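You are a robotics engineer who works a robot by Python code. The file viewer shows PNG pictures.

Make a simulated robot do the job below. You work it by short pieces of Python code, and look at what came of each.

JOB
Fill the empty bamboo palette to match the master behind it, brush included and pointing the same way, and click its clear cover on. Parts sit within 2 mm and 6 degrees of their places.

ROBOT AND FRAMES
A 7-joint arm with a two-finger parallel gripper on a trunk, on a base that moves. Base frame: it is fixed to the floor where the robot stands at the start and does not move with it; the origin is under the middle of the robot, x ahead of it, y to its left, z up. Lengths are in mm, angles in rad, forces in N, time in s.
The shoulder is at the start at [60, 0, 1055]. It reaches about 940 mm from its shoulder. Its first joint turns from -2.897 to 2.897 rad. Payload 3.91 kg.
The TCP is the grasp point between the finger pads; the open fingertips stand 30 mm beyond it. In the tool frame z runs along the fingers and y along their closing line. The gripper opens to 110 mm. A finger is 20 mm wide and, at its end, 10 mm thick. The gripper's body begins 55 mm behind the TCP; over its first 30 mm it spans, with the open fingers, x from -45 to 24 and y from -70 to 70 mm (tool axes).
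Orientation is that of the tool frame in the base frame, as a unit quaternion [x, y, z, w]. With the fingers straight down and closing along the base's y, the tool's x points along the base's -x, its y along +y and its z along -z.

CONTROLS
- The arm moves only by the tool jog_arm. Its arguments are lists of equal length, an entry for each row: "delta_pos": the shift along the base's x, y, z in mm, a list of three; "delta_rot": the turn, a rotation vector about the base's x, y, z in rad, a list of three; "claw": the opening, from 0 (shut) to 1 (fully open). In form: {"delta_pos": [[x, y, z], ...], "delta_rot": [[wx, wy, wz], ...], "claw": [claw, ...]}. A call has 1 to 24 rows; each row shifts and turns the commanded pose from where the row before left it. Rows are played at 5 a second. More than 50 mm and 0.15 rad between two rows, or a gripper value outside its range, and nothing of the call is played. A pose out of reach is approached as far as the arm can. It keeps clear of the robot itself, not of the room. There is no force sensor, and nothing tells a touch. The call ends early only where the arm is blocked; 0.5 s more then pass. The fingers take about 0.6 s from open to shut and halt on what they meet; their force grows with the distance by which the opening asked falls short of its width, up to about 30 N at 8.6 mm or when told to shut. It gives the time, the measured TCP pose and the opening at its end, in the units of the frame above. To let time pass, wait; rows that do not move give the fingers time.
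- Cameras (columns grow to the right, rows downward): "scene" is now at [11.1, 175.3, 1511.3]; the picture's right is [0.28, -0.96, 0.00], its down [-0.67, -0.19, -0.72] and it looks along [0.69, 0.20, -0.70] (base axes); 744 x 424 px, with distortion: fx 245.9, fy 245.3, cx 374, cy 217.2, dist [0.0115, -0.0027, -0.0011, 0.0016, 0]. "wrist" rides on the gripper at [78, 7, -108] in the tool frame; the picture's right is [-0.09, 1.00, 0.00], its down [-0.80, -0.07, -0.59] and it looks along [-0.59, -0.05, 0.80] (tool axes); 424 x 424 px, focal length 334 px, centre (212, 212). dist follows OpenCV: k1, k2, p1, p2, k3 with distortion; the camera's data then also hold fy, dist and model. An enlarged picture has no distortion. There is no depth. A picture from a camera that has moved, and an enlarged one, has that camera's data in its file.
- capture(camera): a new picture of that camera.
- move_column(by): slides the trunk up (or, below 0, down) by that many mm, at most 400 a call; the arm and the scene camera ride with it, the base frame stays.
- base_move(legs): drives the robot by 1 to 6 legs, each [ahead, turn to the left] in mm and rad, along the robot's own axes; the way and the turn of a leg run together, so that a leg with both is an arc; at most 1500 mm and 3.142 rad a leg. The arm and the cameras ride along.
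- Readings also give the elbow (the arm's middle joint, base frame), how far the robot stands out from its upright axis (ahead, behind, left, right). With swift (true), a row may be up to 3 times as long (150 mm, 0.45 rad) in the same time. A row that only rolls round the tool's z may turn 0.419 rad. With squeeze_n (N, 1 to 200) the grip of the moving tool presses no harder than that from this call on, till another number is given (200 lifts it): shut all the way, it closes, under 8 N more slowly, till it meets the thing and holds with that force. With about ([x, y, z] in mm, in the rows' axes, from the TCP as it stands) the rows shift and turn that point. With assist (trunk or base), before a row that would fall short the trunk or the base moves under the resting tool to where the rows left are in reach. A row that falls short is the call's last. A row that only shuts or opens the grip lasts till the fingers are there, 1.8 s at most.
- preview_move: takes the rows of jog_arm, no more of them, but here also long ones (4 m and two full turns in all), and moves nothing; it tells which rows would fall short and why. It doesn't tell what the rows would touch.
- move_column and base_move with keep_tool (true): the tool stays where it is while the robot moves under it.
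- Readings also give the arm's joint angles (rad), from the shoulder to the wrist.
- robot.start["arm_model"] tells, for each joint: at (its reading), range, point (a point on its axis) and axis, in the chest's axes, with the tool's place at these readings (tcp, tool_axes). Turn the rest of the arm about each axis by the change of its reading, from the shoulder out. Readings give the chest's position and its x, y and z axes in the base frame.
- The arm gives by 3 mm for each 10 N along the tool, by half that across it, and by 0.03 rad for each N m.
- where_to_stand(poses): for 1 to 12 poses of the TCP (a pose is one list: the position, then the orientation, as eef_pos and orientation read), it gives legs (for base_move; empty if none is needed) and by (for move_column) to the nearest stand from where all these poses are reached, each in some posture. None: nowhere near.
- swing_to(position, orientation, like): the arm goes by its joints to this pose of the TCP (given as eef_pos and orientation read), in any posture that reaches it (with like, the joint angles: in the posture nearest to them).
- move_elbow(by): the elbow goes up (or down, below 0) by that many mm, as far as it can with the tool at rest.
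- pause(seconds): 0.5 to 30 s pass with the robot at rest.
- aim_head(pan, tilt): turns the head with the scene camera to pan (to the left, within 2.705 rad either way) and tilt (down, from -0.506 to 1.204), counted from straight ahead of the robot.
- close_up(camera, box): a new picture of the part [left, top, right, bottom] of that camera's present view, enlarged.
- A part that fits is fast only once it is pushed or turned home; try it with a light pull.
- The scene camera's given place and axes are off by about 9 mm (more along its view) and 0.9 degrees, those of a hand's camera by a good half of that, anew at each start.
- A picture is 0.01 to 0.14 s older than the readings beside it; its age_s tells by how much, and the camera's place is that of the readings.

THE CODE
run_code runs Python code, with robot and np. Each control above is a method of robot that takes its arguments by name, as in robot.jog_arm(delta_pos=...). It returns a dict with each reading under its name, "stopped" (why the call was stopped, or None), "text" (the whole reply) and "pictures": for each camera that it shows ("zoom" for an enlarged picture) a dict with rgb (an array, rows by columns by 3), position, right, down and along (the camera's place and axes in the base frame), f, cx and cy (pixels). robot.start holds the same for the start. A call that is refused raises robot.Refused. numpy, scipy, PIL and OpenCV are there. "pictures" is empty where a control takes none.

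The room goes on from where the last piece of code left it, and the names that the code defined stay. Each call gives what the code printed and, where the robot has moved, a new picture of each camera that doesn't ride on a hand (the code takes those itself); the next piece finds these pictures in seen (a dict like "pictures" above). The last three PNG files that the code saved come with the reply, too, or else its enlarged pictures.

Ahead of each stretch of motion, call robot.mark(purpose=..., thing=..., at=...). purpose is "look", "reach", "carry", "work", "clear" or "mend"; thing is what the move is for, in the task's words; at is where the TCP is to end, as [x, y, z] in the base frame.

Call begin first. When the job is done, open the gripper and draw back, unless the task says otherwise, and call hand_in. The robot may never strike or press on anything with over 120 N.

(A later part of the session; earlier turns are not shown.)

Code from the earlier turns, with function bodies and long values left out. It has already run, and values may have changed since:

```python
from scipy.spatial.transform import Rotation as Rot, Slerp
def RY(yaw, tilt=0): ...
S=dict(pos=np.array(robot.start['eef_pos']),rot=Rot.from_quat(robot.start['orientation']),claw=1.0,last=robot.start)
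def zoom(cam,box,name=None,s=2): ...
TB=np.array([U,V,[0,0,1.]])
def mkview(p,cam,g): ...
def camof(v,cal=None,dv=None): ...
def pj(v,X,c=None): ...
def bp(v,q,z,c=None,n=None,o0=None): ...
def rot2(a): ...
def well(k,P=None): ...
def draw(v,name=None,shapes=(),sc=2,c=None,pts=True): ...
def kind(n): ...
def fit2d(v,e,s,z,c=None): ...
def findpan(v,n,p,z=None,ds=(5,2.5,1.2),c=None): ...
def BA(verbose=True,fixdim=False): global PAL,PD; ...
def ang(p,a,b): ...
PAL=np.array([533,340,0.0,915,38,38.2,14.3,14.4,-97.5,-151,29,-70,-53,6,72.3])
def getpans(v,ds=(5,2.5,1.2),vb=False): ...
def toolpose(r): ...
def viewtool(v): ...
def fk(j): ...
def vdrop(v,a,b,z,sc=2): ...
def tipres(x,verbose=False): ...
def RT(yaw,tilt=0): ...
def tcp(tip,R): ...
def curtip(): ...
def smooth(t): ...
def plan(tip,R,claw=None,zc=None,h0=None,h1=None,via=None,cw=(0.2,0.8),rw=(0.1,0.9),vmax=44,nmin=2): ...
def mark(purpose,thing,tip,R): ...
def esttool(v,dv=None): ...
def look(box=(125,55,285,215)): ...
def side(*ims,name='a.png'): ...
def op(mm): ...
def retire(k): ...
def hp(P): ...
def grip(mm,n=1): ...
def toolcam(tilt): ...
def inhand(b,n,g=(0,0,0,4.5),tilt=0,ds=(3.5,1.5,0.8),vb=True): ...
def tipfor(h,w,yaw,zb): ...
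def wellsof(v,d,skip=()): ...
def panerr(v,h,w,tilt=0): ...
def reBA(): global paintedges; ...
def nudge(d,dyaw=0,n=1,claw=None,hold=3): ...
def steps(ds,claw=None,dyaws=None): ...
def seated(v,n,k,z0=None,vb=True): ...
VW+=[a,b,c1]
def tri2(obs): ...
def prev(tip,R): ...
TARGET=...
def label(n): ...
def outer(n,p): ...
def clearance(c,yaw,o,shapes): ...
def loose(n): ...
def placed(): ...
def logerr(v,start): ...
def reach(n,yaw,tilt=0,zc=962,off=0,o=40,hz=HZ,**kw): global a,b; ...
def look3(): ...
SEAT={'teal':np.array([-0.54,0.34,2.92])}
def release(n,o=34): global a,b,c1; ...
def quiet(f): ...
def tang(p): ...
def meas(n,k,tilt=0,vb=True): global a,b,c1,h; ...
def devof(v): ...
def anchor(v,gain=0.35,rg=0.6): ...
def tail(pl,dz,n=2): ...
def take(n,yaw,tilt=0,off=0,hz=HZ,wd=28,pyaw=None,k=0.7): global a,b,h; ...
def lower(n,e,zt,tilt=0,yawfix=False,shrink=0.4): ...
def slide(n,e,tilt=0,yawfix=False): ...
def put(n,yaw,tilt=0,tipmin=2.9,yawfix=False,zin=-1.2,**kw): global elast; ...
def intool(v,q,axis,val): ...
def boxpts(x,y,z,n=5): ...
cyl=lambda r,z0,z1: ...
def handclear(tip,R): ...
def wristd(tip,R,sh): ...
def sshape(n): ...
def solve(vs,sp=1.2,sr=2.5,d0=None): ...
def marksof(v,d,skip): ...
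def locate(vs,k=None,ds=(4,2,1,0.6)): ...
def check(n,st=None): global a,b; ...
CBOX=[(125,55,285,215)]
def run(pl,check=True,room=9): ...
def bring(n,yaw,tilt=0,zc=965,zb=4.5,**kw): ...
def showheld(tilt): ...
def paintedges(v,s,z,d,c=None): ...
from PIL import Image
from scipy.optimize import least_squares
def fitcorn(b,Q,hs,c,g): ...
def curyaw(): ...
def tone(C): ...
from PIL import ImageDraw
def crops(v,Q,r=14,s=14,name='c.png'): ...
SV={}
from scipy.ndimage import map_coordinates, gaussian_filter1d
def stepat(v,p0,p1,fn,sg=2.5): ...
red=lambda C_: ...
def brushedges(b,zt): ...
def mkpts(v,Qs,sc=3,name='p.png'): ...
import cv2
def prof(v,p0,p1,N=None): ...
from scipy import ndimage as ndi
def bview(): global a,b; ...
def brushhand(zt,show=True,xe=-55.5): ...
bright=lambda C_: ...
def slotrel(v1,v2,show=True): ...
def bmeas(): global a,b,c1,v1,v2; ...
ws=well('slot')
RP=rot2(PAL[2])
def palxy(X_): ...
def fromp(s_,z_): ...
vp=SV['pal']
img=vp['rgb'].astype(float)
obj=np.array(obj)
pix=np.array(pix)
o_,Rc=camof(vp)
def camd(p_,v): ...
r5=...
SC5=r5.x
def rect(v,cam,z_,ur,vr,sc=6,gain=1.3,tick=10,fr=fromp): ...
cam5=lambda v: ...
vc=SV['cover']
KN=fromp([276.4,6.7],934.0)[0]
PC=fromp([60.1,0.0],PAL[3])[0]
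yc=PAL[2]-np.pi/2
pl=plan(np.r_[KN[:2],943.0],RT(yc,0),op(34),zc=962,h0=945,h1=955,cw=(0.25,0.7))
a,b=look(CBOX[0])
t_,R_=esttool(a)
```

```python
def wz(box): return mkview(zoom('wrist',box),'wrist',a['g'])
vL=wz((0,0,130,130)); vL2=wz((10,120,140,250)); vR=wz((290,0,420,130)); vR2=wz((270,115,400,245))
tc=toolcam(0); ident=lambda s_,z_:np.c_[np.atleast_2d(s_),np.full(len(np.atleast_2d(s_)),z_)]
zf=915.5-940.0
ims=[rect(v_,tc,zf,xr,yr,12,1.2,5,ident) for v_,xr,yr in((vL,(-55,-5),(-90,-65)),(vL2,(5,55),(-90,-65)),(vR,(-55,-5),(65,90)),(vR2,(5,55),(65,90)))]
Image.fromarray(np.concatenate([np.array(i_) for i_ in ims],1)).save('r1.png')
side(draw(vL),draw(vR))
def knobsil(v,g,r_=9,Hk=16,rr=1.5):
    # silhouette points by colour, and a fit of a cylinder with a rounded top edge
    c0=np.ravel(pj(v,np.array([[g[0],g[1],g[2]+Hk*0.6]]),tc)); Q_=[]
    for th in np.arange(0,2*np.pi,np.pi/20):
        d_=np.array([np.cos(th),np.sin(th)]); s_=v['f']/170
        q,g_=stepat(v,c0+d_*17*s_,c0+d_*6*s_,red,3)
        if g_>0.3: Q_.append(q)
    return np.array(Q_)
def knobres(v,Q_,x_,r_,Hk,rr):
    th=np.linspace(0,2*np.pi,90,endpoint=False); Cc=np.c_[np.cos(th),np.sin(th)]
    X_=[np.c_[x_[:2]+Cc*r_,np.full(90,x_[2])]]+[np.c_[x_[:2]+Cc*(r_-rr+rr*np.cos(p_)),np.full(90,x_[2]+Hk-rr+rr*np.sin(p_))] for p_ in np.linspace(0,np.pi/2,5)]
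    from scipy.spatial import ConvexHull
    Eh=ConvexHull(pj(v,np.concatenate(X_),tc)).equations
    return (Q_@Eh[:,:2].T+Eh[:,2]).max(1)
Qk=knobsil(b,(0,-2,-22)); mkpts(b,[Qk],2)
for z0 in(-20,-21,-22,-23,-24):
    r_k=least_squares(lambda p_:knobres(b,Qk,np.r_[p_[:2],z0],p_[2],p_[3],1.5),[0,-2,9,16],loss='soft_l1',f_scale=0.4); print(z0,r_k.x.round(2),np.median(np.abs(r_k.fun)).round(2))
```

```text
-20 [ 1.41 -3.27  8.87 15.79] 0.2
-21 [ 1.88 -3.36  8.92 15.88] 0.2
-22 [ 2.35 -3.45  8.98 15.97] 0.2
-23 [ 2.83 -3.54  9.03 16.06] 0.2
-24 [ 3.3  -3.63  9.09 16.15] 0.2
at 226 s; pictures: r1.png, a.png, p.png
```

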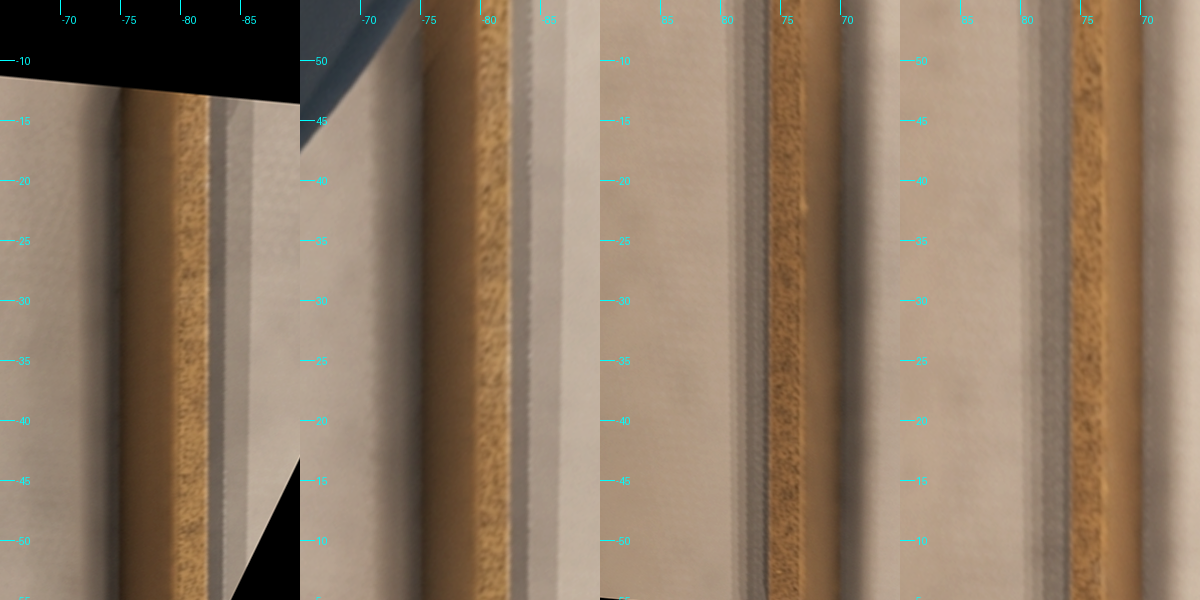

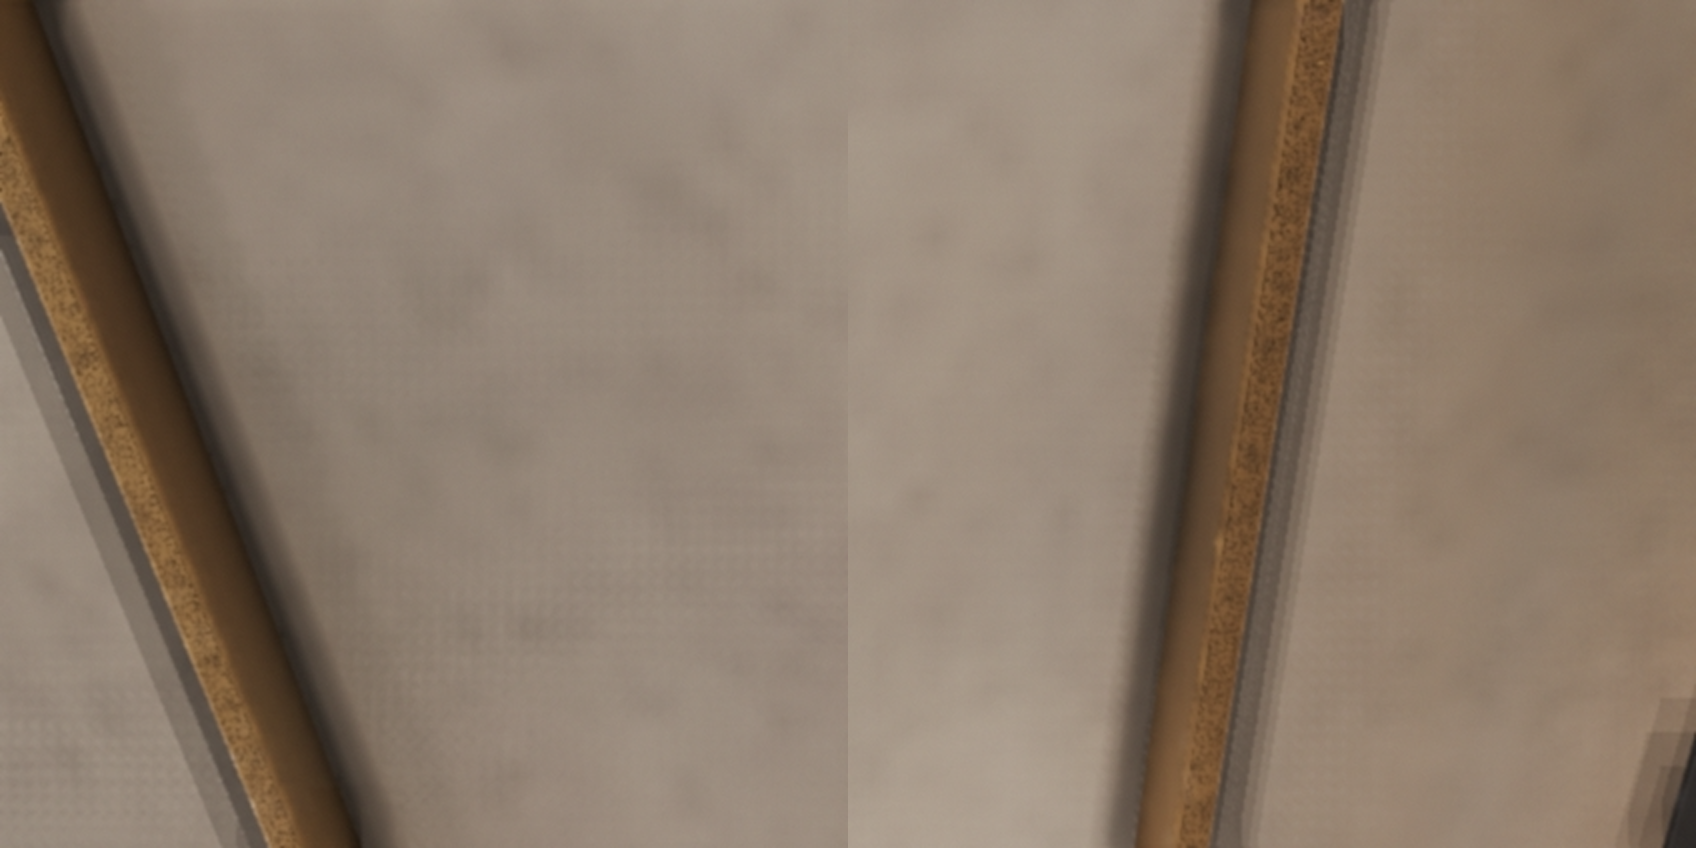

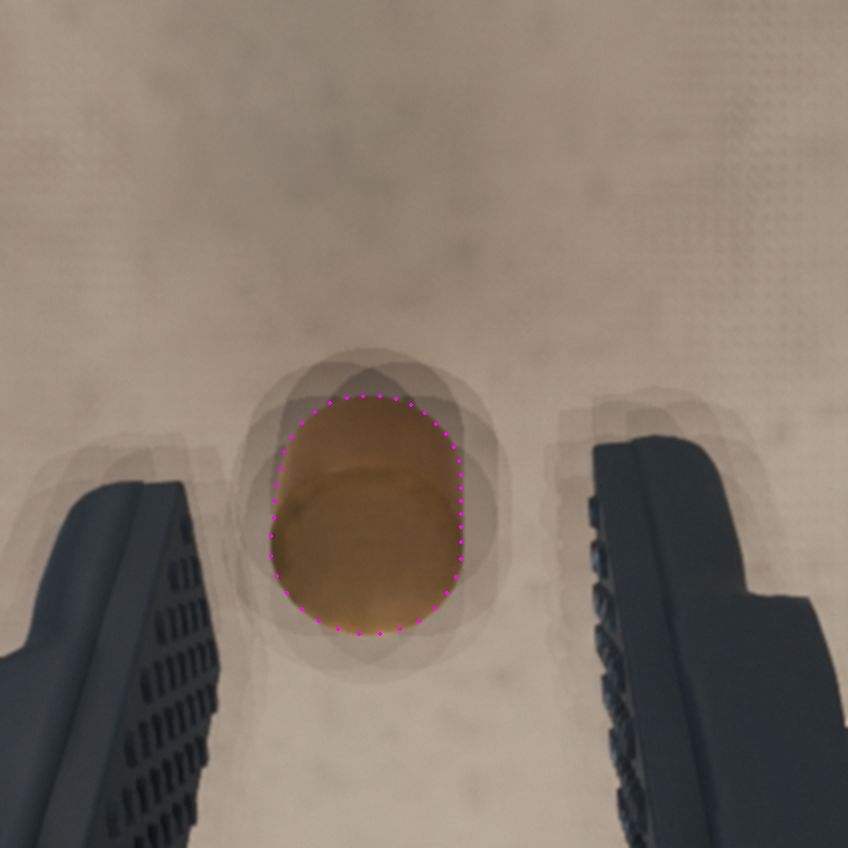

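```python
dd=rot2(yc)@[1.6,-2.7]
mark('reach','clear cover',curtip()+[*dd,-17.8],RT(yc,0))
steps([[*dd*0.8,-7],[*dd*0.2,-7],[0,0,-3.8],[0,0,0]],claw=[op(32),op(29),op(26),op(8)],dyaws=[-0.002,0,0,0])
a,b=look((140,90,260,210)); side(draw(a),draw(b)); print(S['last']['opening'])
t_,R_=esttool(a); print('est tip',t_+R_@[0,0,30],curtip())
```

```text
t 227.5 pos [644.2, 477.4, 952.6] err [2.45 0.67 0.4 ] rerr(mrad) [1.23 1.57 7.55] open 17.1 stop None j [0.099, 0.665, 0.232, 1.553, -0.175, 0.944, 1.791] chest [51.8, 275.1, 1054.8]
17.1
est tip [746.94 285.94 922.53] [746.23 286.79 922.2 ]
at 228 s; pictures: scene, a.png
```

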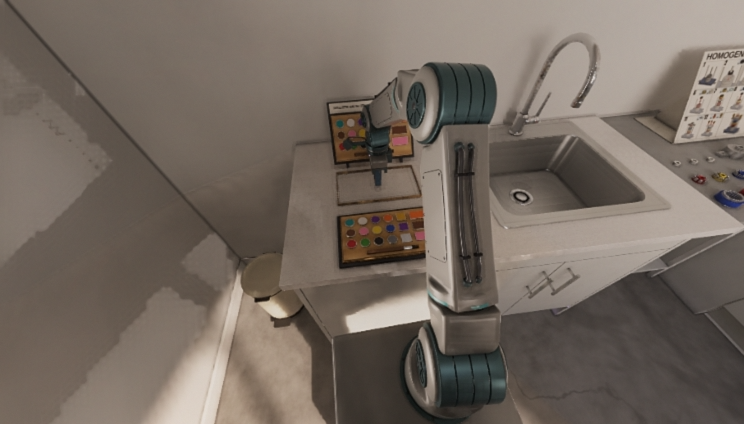

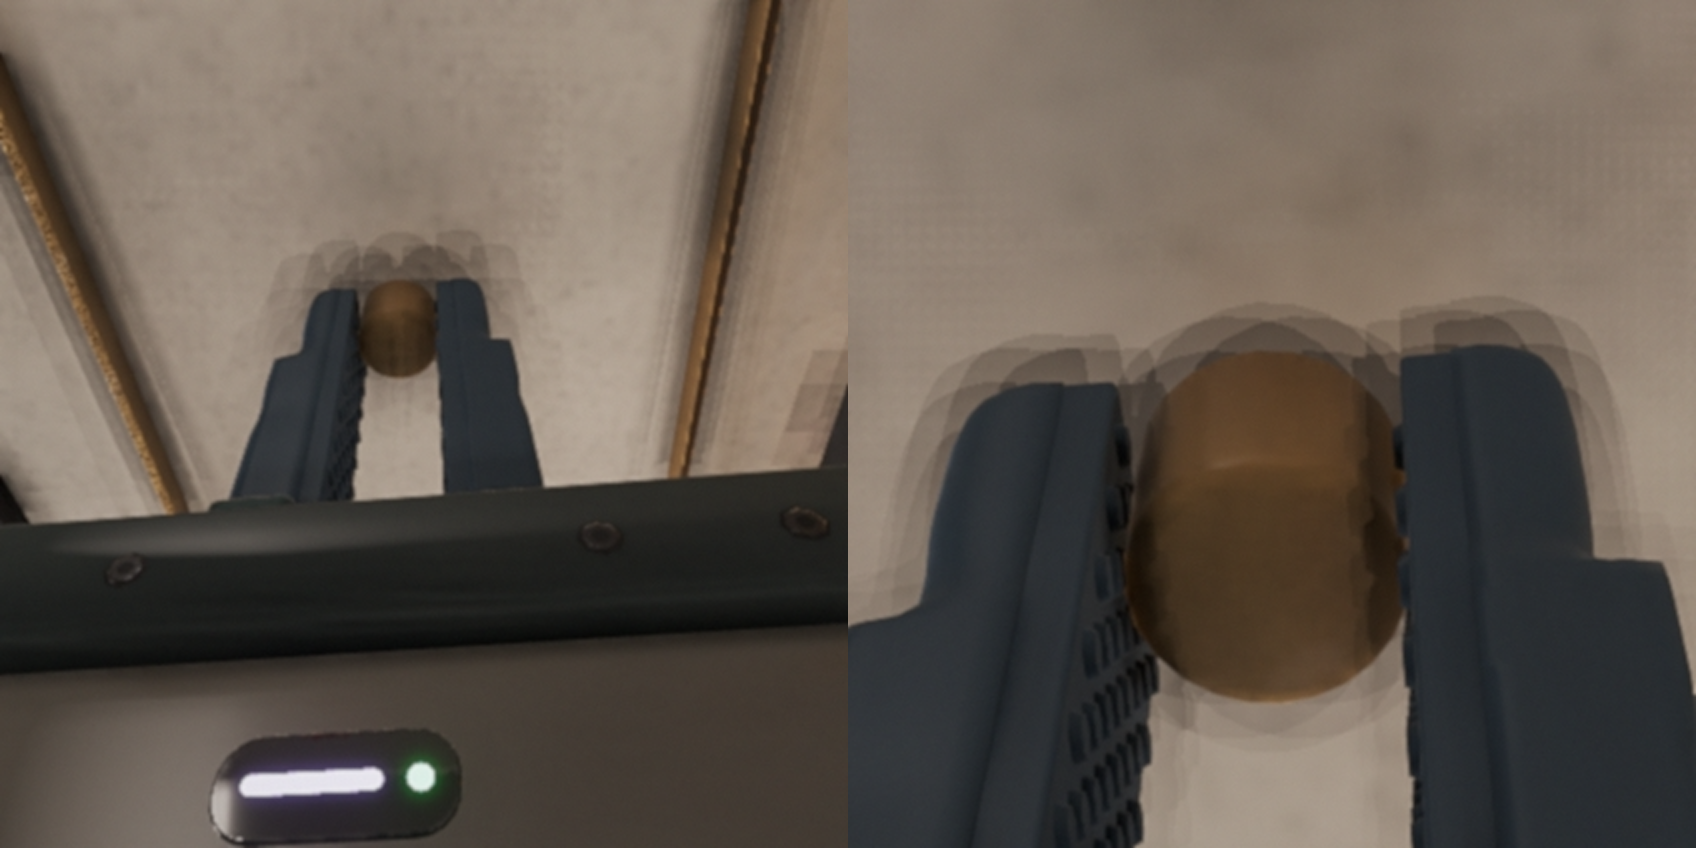

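```python
def knobfit(v,g=(0,0,-3),show=True):
    pts=[]
    for th in np.r_[np.linspace(-0.9,0.9,13)]:
        d_=np.array([np.cos(th),np.sin(th)])
        pts.append(stepat(v,*pj(v,np.array([[*(g[:2]+d_*12),g[2]+15],[*(g[:2]+d_*6.5),g[2]+15]]),tc),red,3)[0])
        pts.append(stepat(v,*pj(v,np.array([[*(g[:2]-d_*12),g[2]],[*(g[:2]-d_*6.5),g[2]]]),tc),red,3)[0])
    Q_=np.array(pts)
    if show: mkpts(v,[Q_],2)
    for z0 in(-2,-3,-4,-5):
        r_k=least_squares(lambda p_:knobres(v,Q_,np.r_[p_[:2],z0],p_[2],p_[3],1.5),[0,0,9,16],loss='soft_l1',f_scale=0.4); print(z0,r_k.x.round(2),np.median(np.abs(r_k.fun)).round(2))
    return Q_
QK0=knobfit(b,np.array([0,0,-3.])); bK0=b
FB=[(0,30,110,140),(10,145,120,255),(300,0,420,120),(285,120,405,240)]
def fviews(): return [wz(bx) for bx in FB]
FV0=fviews()
def fstrip(FV,z_,name='r1.png',g=1.2,yl=(-90,-66),yr_=(66,90)):
    ims=[rect(v_,tc,z_,xr,yr,16,g,2,ident) for v_,xr,yr in zip(FV,[(-45,-10),(10,45),(-55,-20),(5,40)],[yl,yl,yr_,yr_])]
    Image.fromarray(np.concatenate([np.array(i_) for i_ in ims],1)).save(name)
fstrip(FV0,-5.0)
def fprof(v,x0,x1,z_,ys):
    xs=np.arange(x0,x1,0.25); G_=np.stack(np.meshgrid(xs,ys,indexing='ij'),-1).reshape(-1,2)
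    q_=pj(v,ident(G_,z_),tc); C_=np.stack([map_coordinates(v['rgb'][...,i].astype(float),[q_[:,1],q_[:,0]],order=1,cval=np.nan) for i in range(3)],1).reshape(len(xs),len(ys),3)
    return np.nanmean(C_,0)
def peak(ys,s_,y0,y1):
    d_=gaussian_filter1d(np.nan_to_num(s_),2.5,order=1); m_=(ys>=min(y0,y1))&(ys<=max(y0,y1)); i=np.argmax(np.where(m_,d_,-1e9)); return ys[i]
for v_,sg,xs_ in zip(FV0,(-1,-1,1,1),[(-30,-20),(10,22,34),(-50,-40,-30),(-10,5,20)]):
    for x_ in xs_:
        ys=sg*np.arange(84,68,-0.04); C_=fprof(v_,x_-4,x_+4,-5.0,ys); s_=red(C_)
        print(sg,x_,'outer top %.2f inner bottom %.2f'%(peak(ys,s_,sg*76.5,sg*81),peak(ys,-s_,sg*69,sg*74)))
```

```text
-2 [-1.18 -0.09  8.86 15.7 ] 0.16
-3 [-0.66 -0.17  8.92 15.81] 0.16
-4 [-0.15 -0.25  8.98 15.91] 0.16
-5 [ 0.37 -0.33  9.04 16.01] 0.16
-1 -30 outer top -77.80 inner bottom -70.44
-1 -20 outer top -77.84 inner bottom -70.48
-1 10 outer top -77.84 inner bottom -70.56
-1 22 outer top -77.88 inner bottom -70.60
-1 34 outer top -77.92 inner bottom -70.64
1 -50 outer top 77.80 inner bottom 71.56
1 -40 outer top 77.76 inner bottom 71.52
1 -30 outer top 77.68 inner bottom 71.52
1 -10 outer top 77.64 inner bottom 71.44
1 5 outer top 77.52 inner bottom 71.44
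1 20 outer top 77.48 inner bottom 71.40
at 228 s; pictures: p.png, r1.png
```

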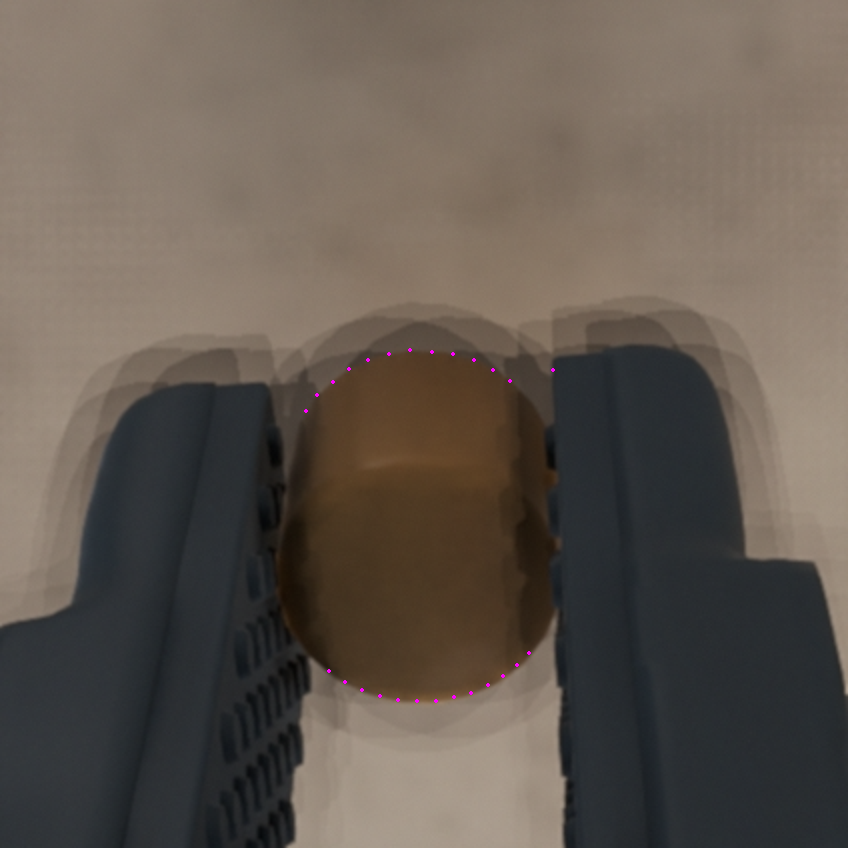

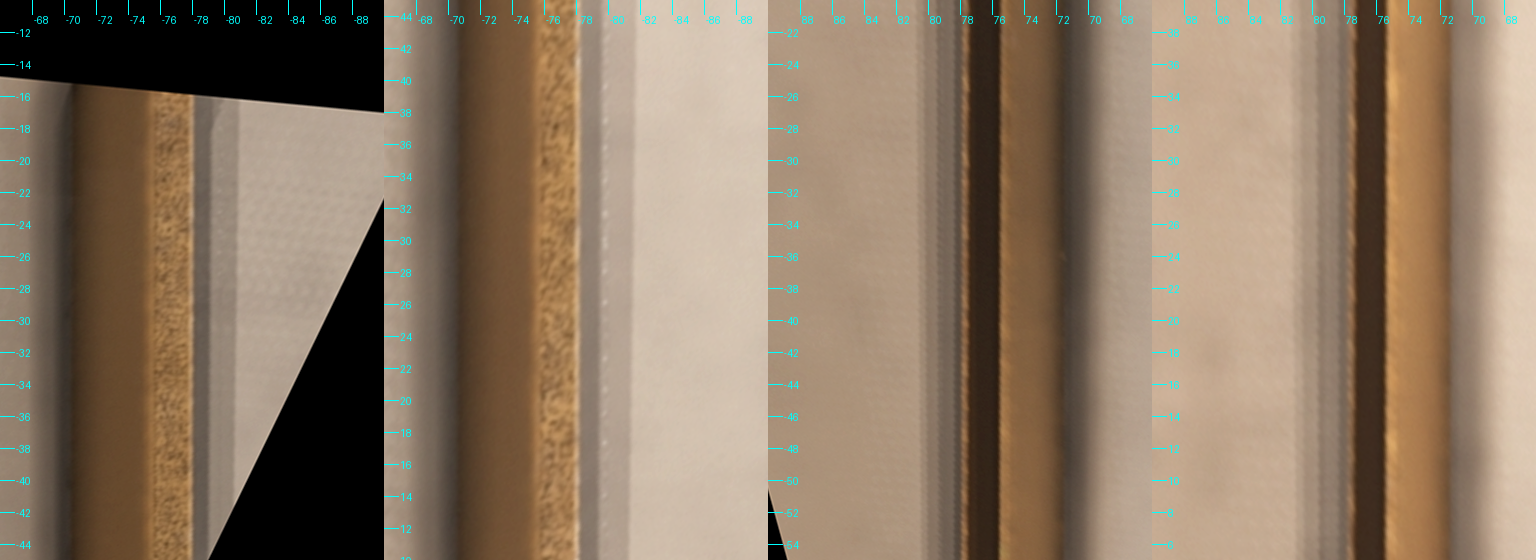

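```python
hc=np.array([-0.15,-0.22,-0.003,-14.0])   # centre x,y, yaw, z of the frame's lower edge, in the fingertip frame
PC=fromp([60.05,-0.05],PAL[3])[0]
yc=PAL[2]-np.pi/2-hc[2]-0.002
tipc=np.r_[PC[:2]-rot2(yc)@hc[:2]+[-1.0,-0.3],PAL[3]+3.5-hc[3]]
mark('carry','clear cover',tipc+[0,0,-7.5],RT(yc,0))
pl=plan(tipc+[0,0,5],RT(yc,0),zc=962,h0=950,h1=960,vmax=36)
print(len(pl[0]), np.round([TB@p_ for p_ in pl[0]],0)[:,:3].tolist())
run(tail(pl,-5))
a,b,c1=look3(); locate([a,b,c1],'slot')
FV=fviews(); fstrip(FV,-6.0)
side(draw(a),draw(c1))
```

```text
10 [[745.0, 287.0, 963.0], [734.0, 287.0, 979.0], [710.0, 287.0, 988.0], [679.0, 287.0, 991.0], [647.0, 287.0, 992.0], [614.0, 287.0, 992.0], [583.0, 287.0, 992.0], [557.0, 287.0, 991.0], [538.0, 287.0, 987.0], [532.0, 287.0, 978.0]]
t 230.4 pos [436.1, 419.0, 973.1] err [ 1.14 -0.74 -0.31] rerr(mrad) [-0.34  2.81  2.97] open 17.1 stop None j [0.162, 0.169, 0.279, 2.288, -0.068, 0.693, 1.768] chest [51.7, 274.4, 1054.9]
  dv [ 0.12 -0.68 -0.14 -0.2  -5.53  1.91] well edges 1 in 0 res 0.000 pans ['black', 'blue', 'grey', 'orange', 'purple', 'yellow']
at 230 s; pictures: scene, r1.png, a.png
```

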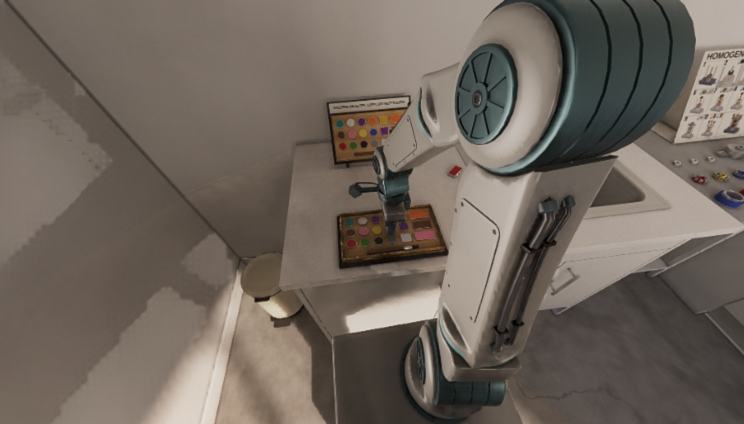

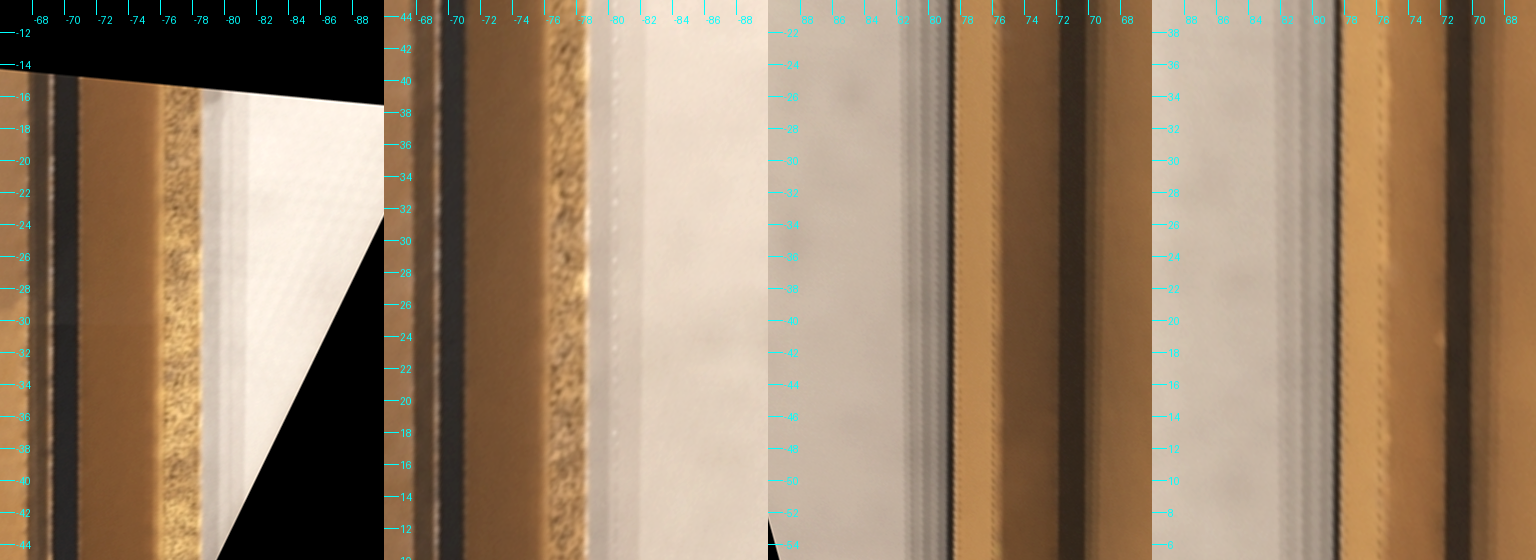

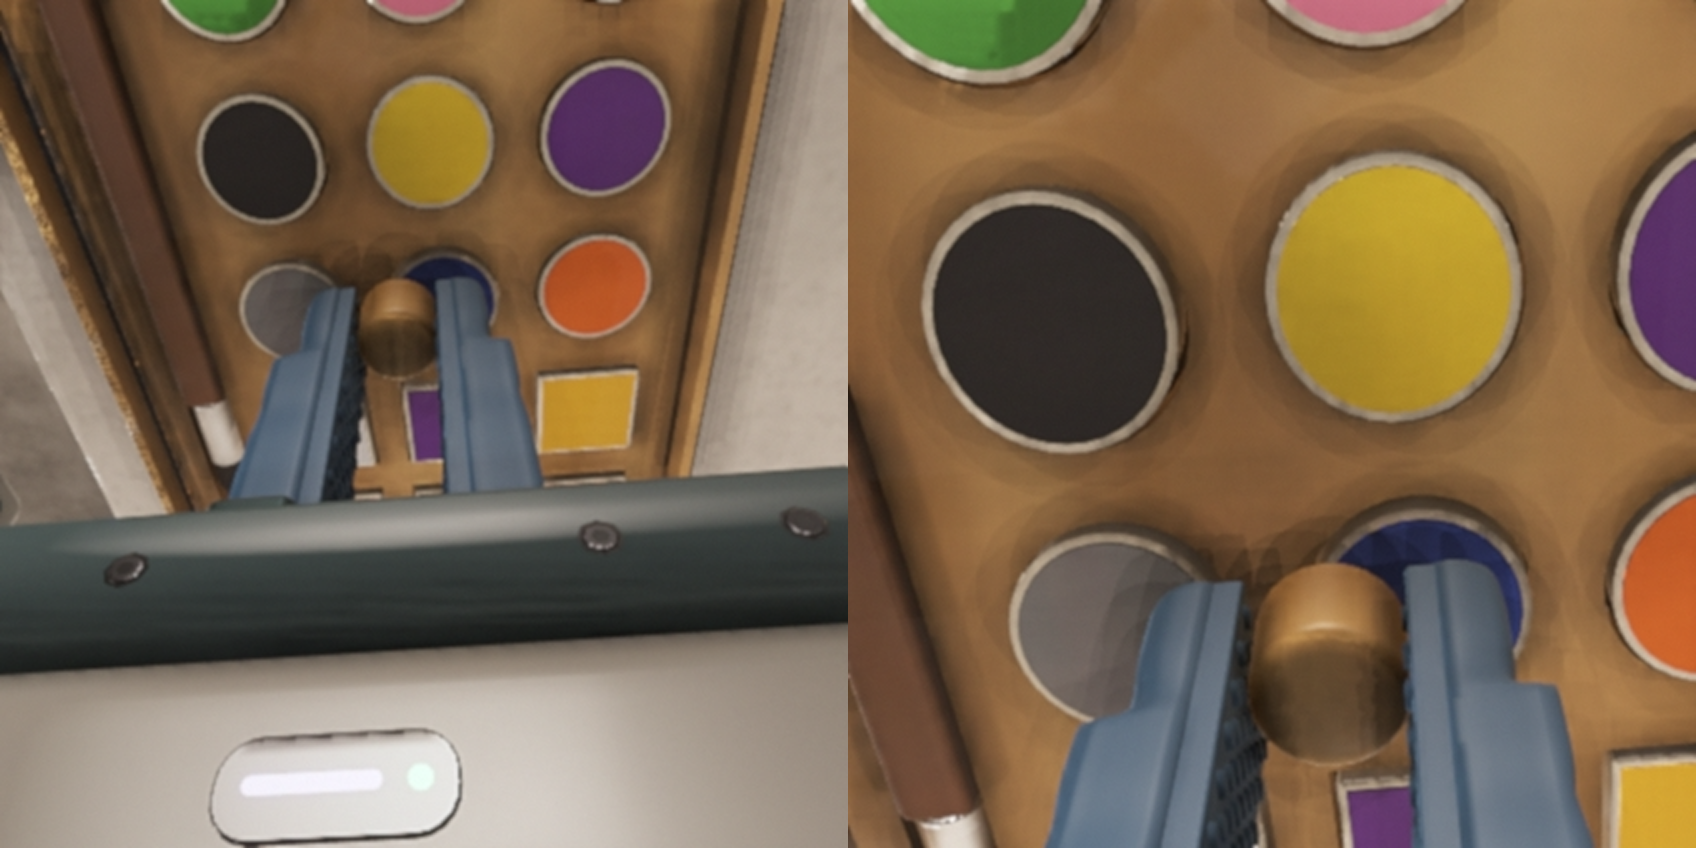

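```python
def coverr(vb=True):
    t_,R_=esttool(a); tp=t_+R_@[0,0,30]; Rl=R_@RY(0,0).as_matrix().T
    Xc=tp+Rl@[hc[0],hc[1],hc[3]]; yw=np.arctan2(Rl[1,0],Rl[0,0])+hc[2]
    e_=palxy(Xc)[0]-[60.05,-0.05]; dy=yw-(PAL[2]-np.pi/2)
    cz=[(tp+Rl@[x_,y_,hc[3]])[2]-PAL[3] for x_,y_ in((-135,-75),(-135,75),(135,-75),(135,75))]
    if vb: print('cover - palette: u %.2f v %.2f  lower edge over top %.2f  yaw %.1f mrad | corners FL BL FR BR'%(*e_,Xc[2]-PAL[3],dy*1000),np.round(cz,2))
    return np.r_[e_,Xc[2]-PAL[3],dy],tp,Rl
def fedges(FV,zp):
    for v_,sg,xs_ in zip(FV,(-1,-1,1,1),[(-30,-20),(10,22,34),(-50,-40,-30),(-10,5,20)]):
        for x_ in xs_:
            ys=sg*np.arange(84,62,-0.04); C_=fprof(v_,x_-4,x_+4,-6.0,ys); s_=red(C_)
            print(sg,x_,'outer top %.2f inner bottom %.2f'%(peak(ys,s_,sg*77,sg*80),peak(ys,-C_.sum(1),sg*70,sg*73)))
ec,tp,Rl=coverr(); fedges(FV,0)
fstrip(FV,PAL[3]-tp[2],'r2.png',1.5,(-86,-62),(62,86))
vs1=mkview(zoom('scene',(330,203,400,273),'s1.png'),'scene',6); vs2=mkview(zoom('scene',(395,198,460,265),'s2.png'),'scene',6)
```

```text
cover - palette: u -0.71 v -0.81  lower edge over top 3.41  yaw -3.7 mrad | corners FL BL FR BR [4.06 3.57 3.26 2.76]
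-1 -30 outer top -78.48 inner bottom -70.88
-1 -20 outer top -78.48 inner bottom -70.88
-1 10 outer top -78.48 inner bottom -70.96
-1 22 outer top -78.52 inner bottom -71.00
-1 34 outer top -78.52 inner bottom -71.04
1 -50 outer top 78.64 inner bottom 71.88
1 -40 outer top 78.60 inner bottom 71.84
1 -30 outer top 78.60 inner bottom 71.84
1 -10 outer top 78.56 inner bottom 71.76
1 5 outer top 78.56 inner bottom 71.72
1 20 outer top 78.52 inner bottom 71.68
at 230 s; pictures: r2.png, s1.png, s2.png
```

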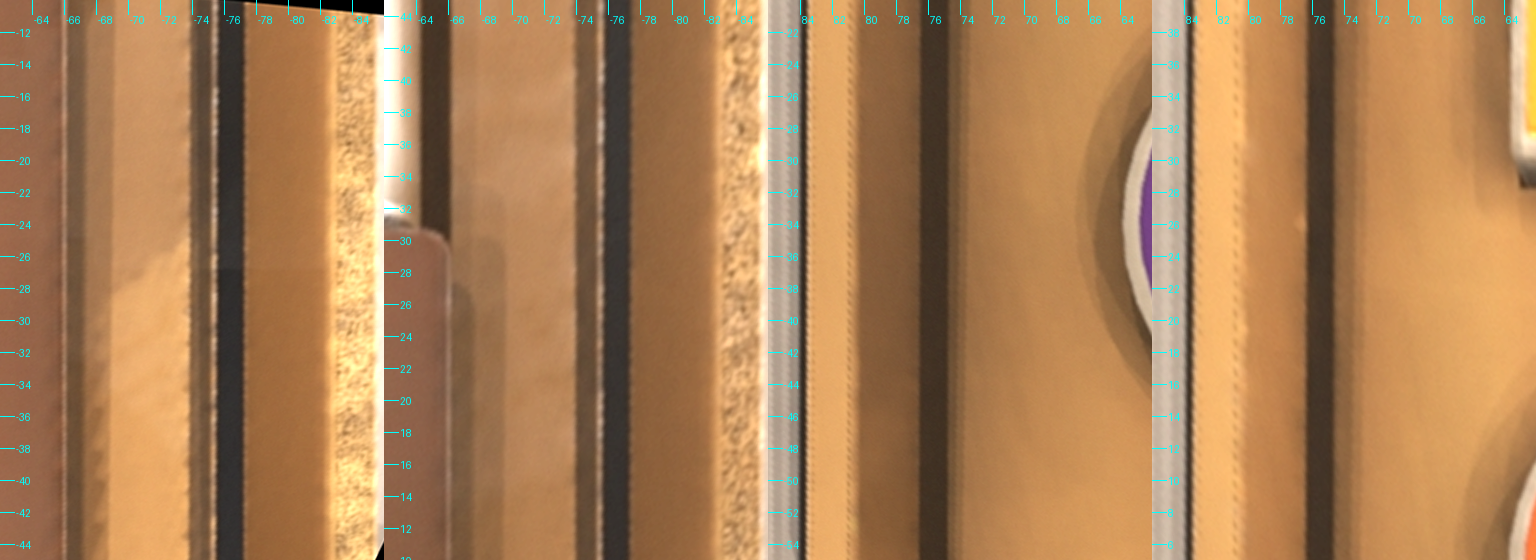

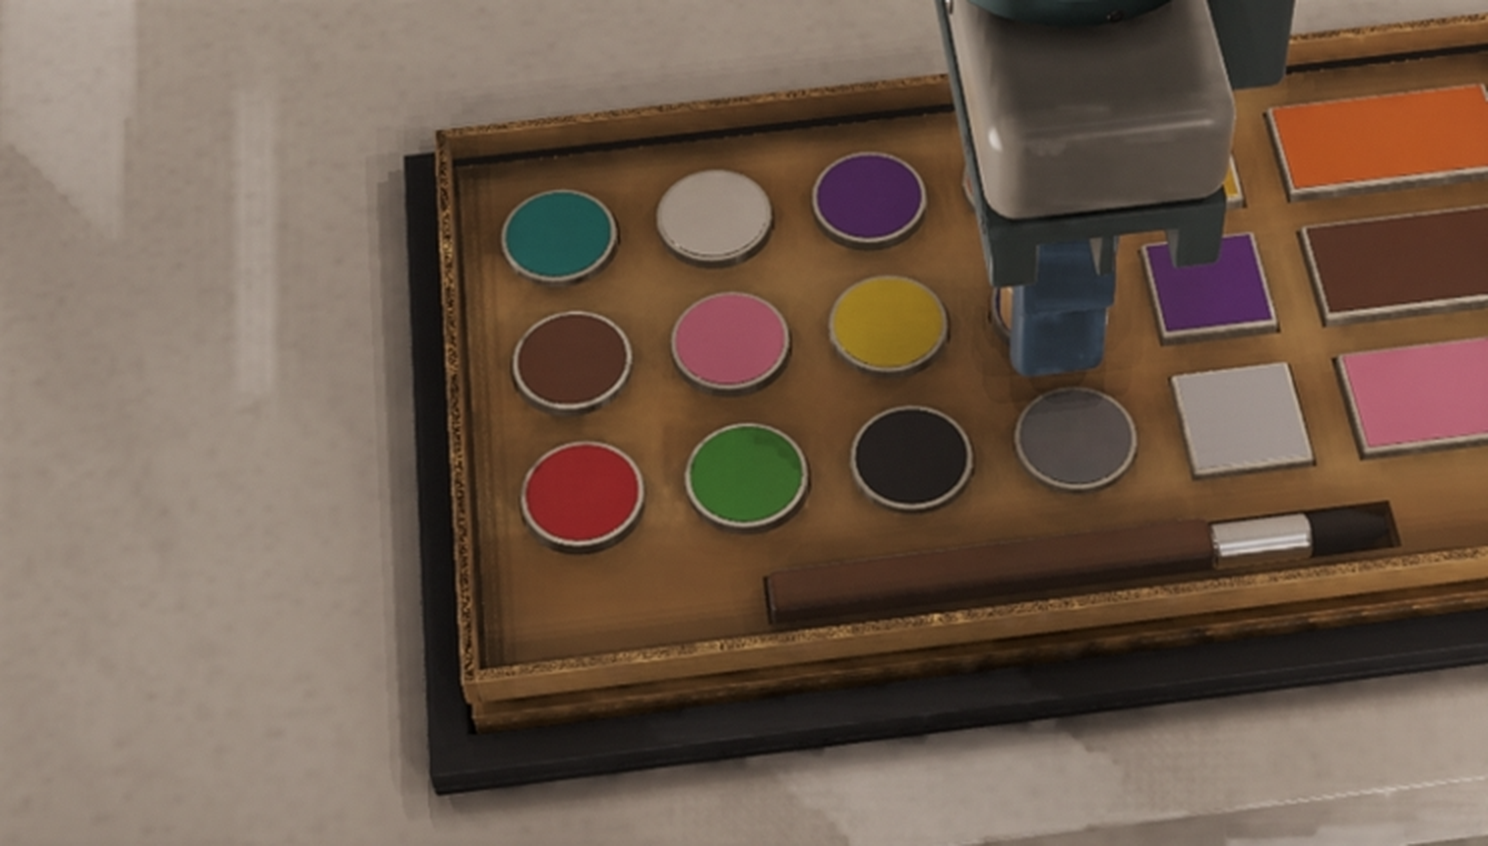

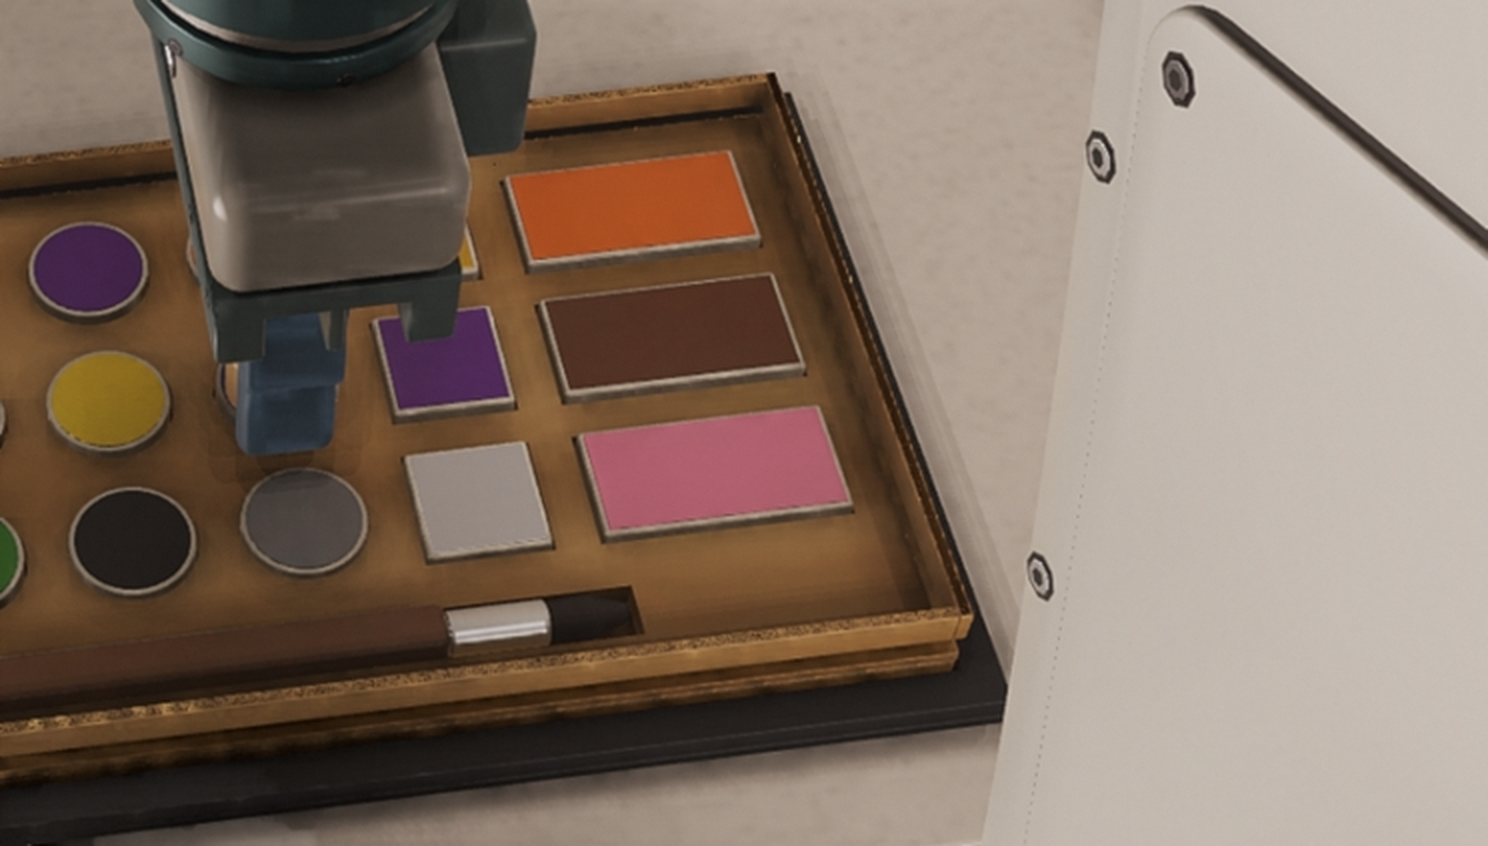

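```python
def scenefit(vs_):
    obj=[];pix=[];vv=[]
    for v_ in vs_:
        img=v_['rgb'].astype(float); cm=cam5(v_)
        for nm,k_ in TARGET.items():
            if nm in('white','silver_s','purple_s','grey','blue','orange','gold_s') or SEAT.get(nm) is None: continue
            w_=well(k_); X_=np.array([w_[0]+SEAT[nm][0],w_[1]+SEAT[nm][1],PAL[3]+3])
            cr=pj(v_,np.array([X_+[a_*(w_[3]+1),b_*(w_[4]+1),0] for a_ in(-1,1) for b_ in(-1,1)]),cm)
            if cr.min()<2 or cr[:,0].max()>img.shape[1]-2 or cr[:,1].max()>img.shape[0]-2: continue
            q_=np.round(np.ravel(pj(v_,X_[None],cm))).astype(int); col=np.median(img[q_[1]-4:q_[1]+4,q_[0]-4:q_[0]+4].reshape(-1,3),0)
            m_=np.linalg.norm(ndi.gaussian_filter(img,(0.6,0.6,0))-col,axis=2)<30; lb,_=ndi.label(m_); mm=ndi.binary_fill_holes(lb==lb[q_[1],q_[0]]); yy_,xx_=np.nonzero(mm)
            XX=np.array(bp(v_,np.c_[xx_,yy_].astype(float),PAL[3]+3,cm)); cc=np.r_[np.average(XX[:,:2],axis=0,weights=np.linalg.norm(XX-cm[0],axis=1)**3),PAL[3]+3]
            if np.linalg.norm(cc-X_)<3: obj.append(X_); pix.append(np.ravel(pj(v_,cc[None],cm))); vv.append(v_)
    r_s=least_squares(lambda p_:np.r_[np.concatenate([np.ravel(pj(v_,X_[None],camd(p_,v_)))-q_ for v_,X_,q_ in zip(vv,obj,pix)])/0.3,(p_-SC5)/2],SC5,loss='soft_l1')
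    print(len(obj),r_s.x.round(2),np.median(np.abs(r_s.fun[:-6])).round(2)); return r_s.x
def scorners(vs1,vs2,p6,z_,name='r1.png'):
    ims=[rect(vs1,camd(p6,vs1),z_,(-28,8),(122,146),16,1.5,2),rect(vs1,camd(p6,vs1),z_,(110,146),(122,146),16,1.5,2),rect(vs2,camd(p6,vs2),z_,(-28,8),(-146,-122),16,1.5,2),rect(vs2,camd(p6,vs2),z_,(110,146),(-146,-122),16,1.5,2)]
    Image.fromarray(np.concatenate([np.array(i_) for i_ in ims],1)).save(name)
p6=scenefit([vs1,vs2]); scorners(vs1,vs2,p6,PAL[3]+3.4+8)
Image.fromarray(np.concatenate([np.array(rect(vp,cam5(vp),PAL[3],ur,vr,16,1.5,2)) for ur,vr in(((-28,8),(122,146)),((110,146),(122,146)),((-28,8),(-146,-122)),((110,146),(-146,-122)))],1)).save('r2.png')
```

```text
14 [-1.74  0.03 -2.59  1.2  -4.08 -0.75] 0.92
at 230 s; pictures: r1.png, r2.png
```

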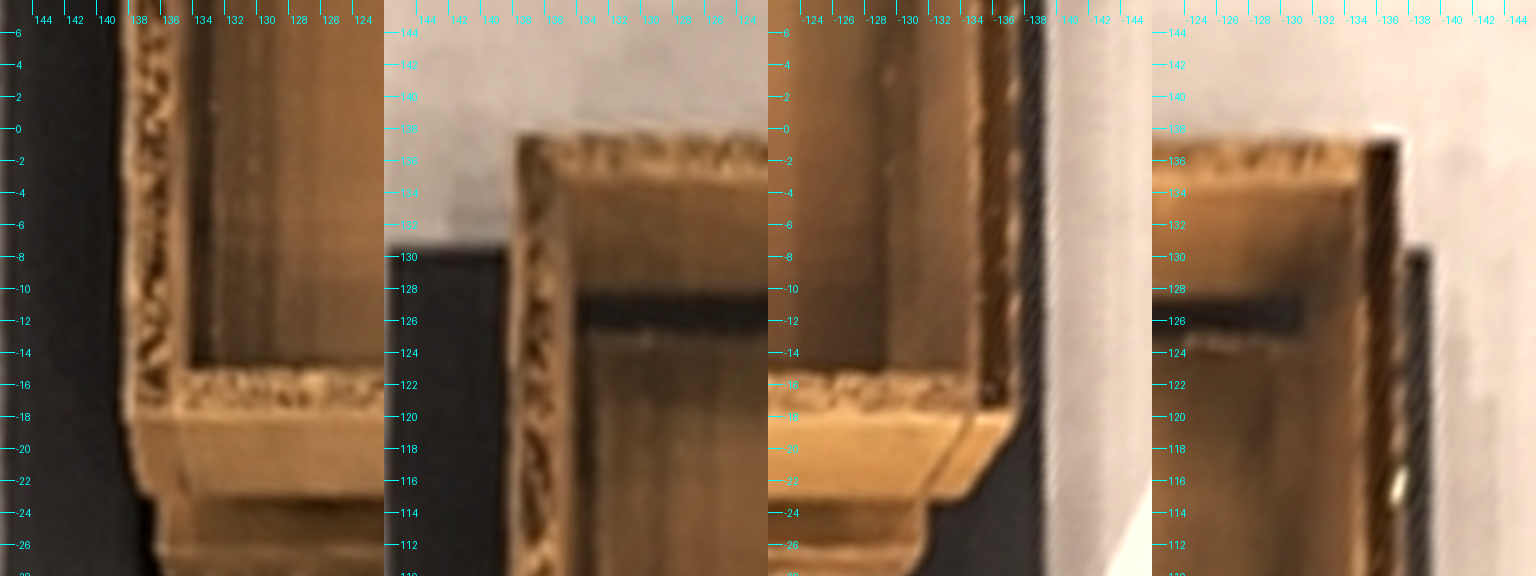

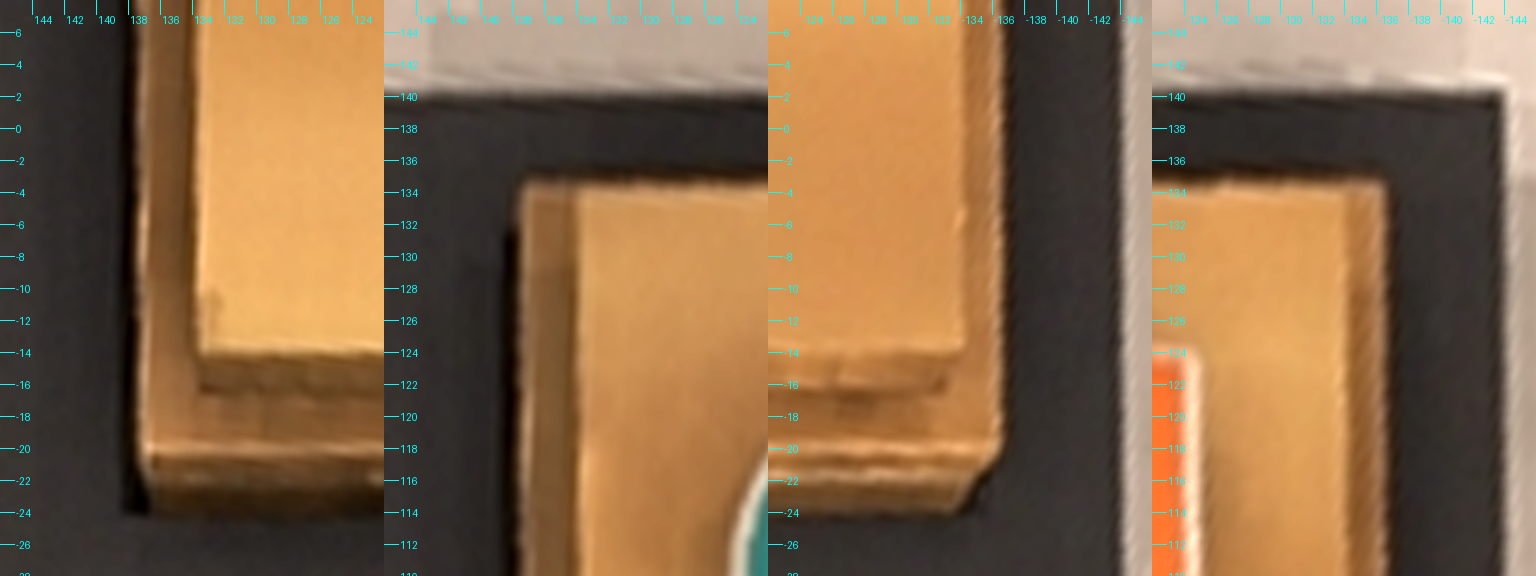

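```python
mark('carry','clear cover',curtip()+[0.6,0.1,-7.4],S['rot'])
steps([[0.5,0.1,-1.6],[0.1,0,-1.3]],dyaws=[0.0015,0])
def cmeas(scene=True):
    global a,b,c1,FV,vs1,vs2,p6,ec
    a,b,c1=look3(); locate([a,b,c1],'slot'); ec,tp,Rl=coverr(); FV=fviews(); fedges(FV,0)
    fstrip(FV,PAL[3]-tp[2],'r2.png',1.5,(-86,-62),(62,86))
    if scene:
        vs1=mkview(zoom('scene',(330,203,400,273)),'scene',6); vs2=mkview(zoom('scene',(395,198,460,265)),'scene',6)
        p6=scenefit([vs1,vs2]); scorners(vs1,vs2,p6,PAL[3]+ec[2]+8)
cmeas()
```

```text
t 230.9 pos [436.1, 419.7, 969.3] err [ 0.59 -0.3  -1.21] rerr(mrad) [-0.35  2.81  1.47] open 17.1 stop None j [0.161, 0.176, 0.278, 2.29, -0.072, 0.684, 1.772] chest [51.6, 274.4, 1054.8]
  dv [ 0.23 -0.4  -0.16 -0.43 -4.48  2.35] well edges 1 in 0 res 0.000 pans ['black', 'grey', 'orange', 'purple', 'yellow']
cover - palette: u -0.41 v -0.63  lower edge over top 0.91  yaw -4.0 mrad | corners FL BL FR BR [1.5  1.02 0.8  0.32]
-1 -30 outer top -78.52 inner bottom -70.52
-1 -20 outer top -78.52 inner bottom -70.52
-1 10 outer top -78.52 inner bottom -70.56
-1 22 outer top -78.56 inner bottom -70.60
-1 34 outer top -78.56 inner bottom -70.64
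1 -50 outer top 78.64 inner bottom 71.88
1 -40 outer top 78.64 inner bottom 71.88
1 -30 outer top 78.60 inner bottom 71.84
1 -10 outer top 78.56 inner bottom 71.76
1 5 outer top 78.56 inner bottom 71.72
1 20 outer top 78.52 inner bottom 71.68
14 [-1.68  0.09 -2.63  1.09 -4.13 -0.79] 0.83
at 231 s; pictures: scene, r2.png, r1.png
```

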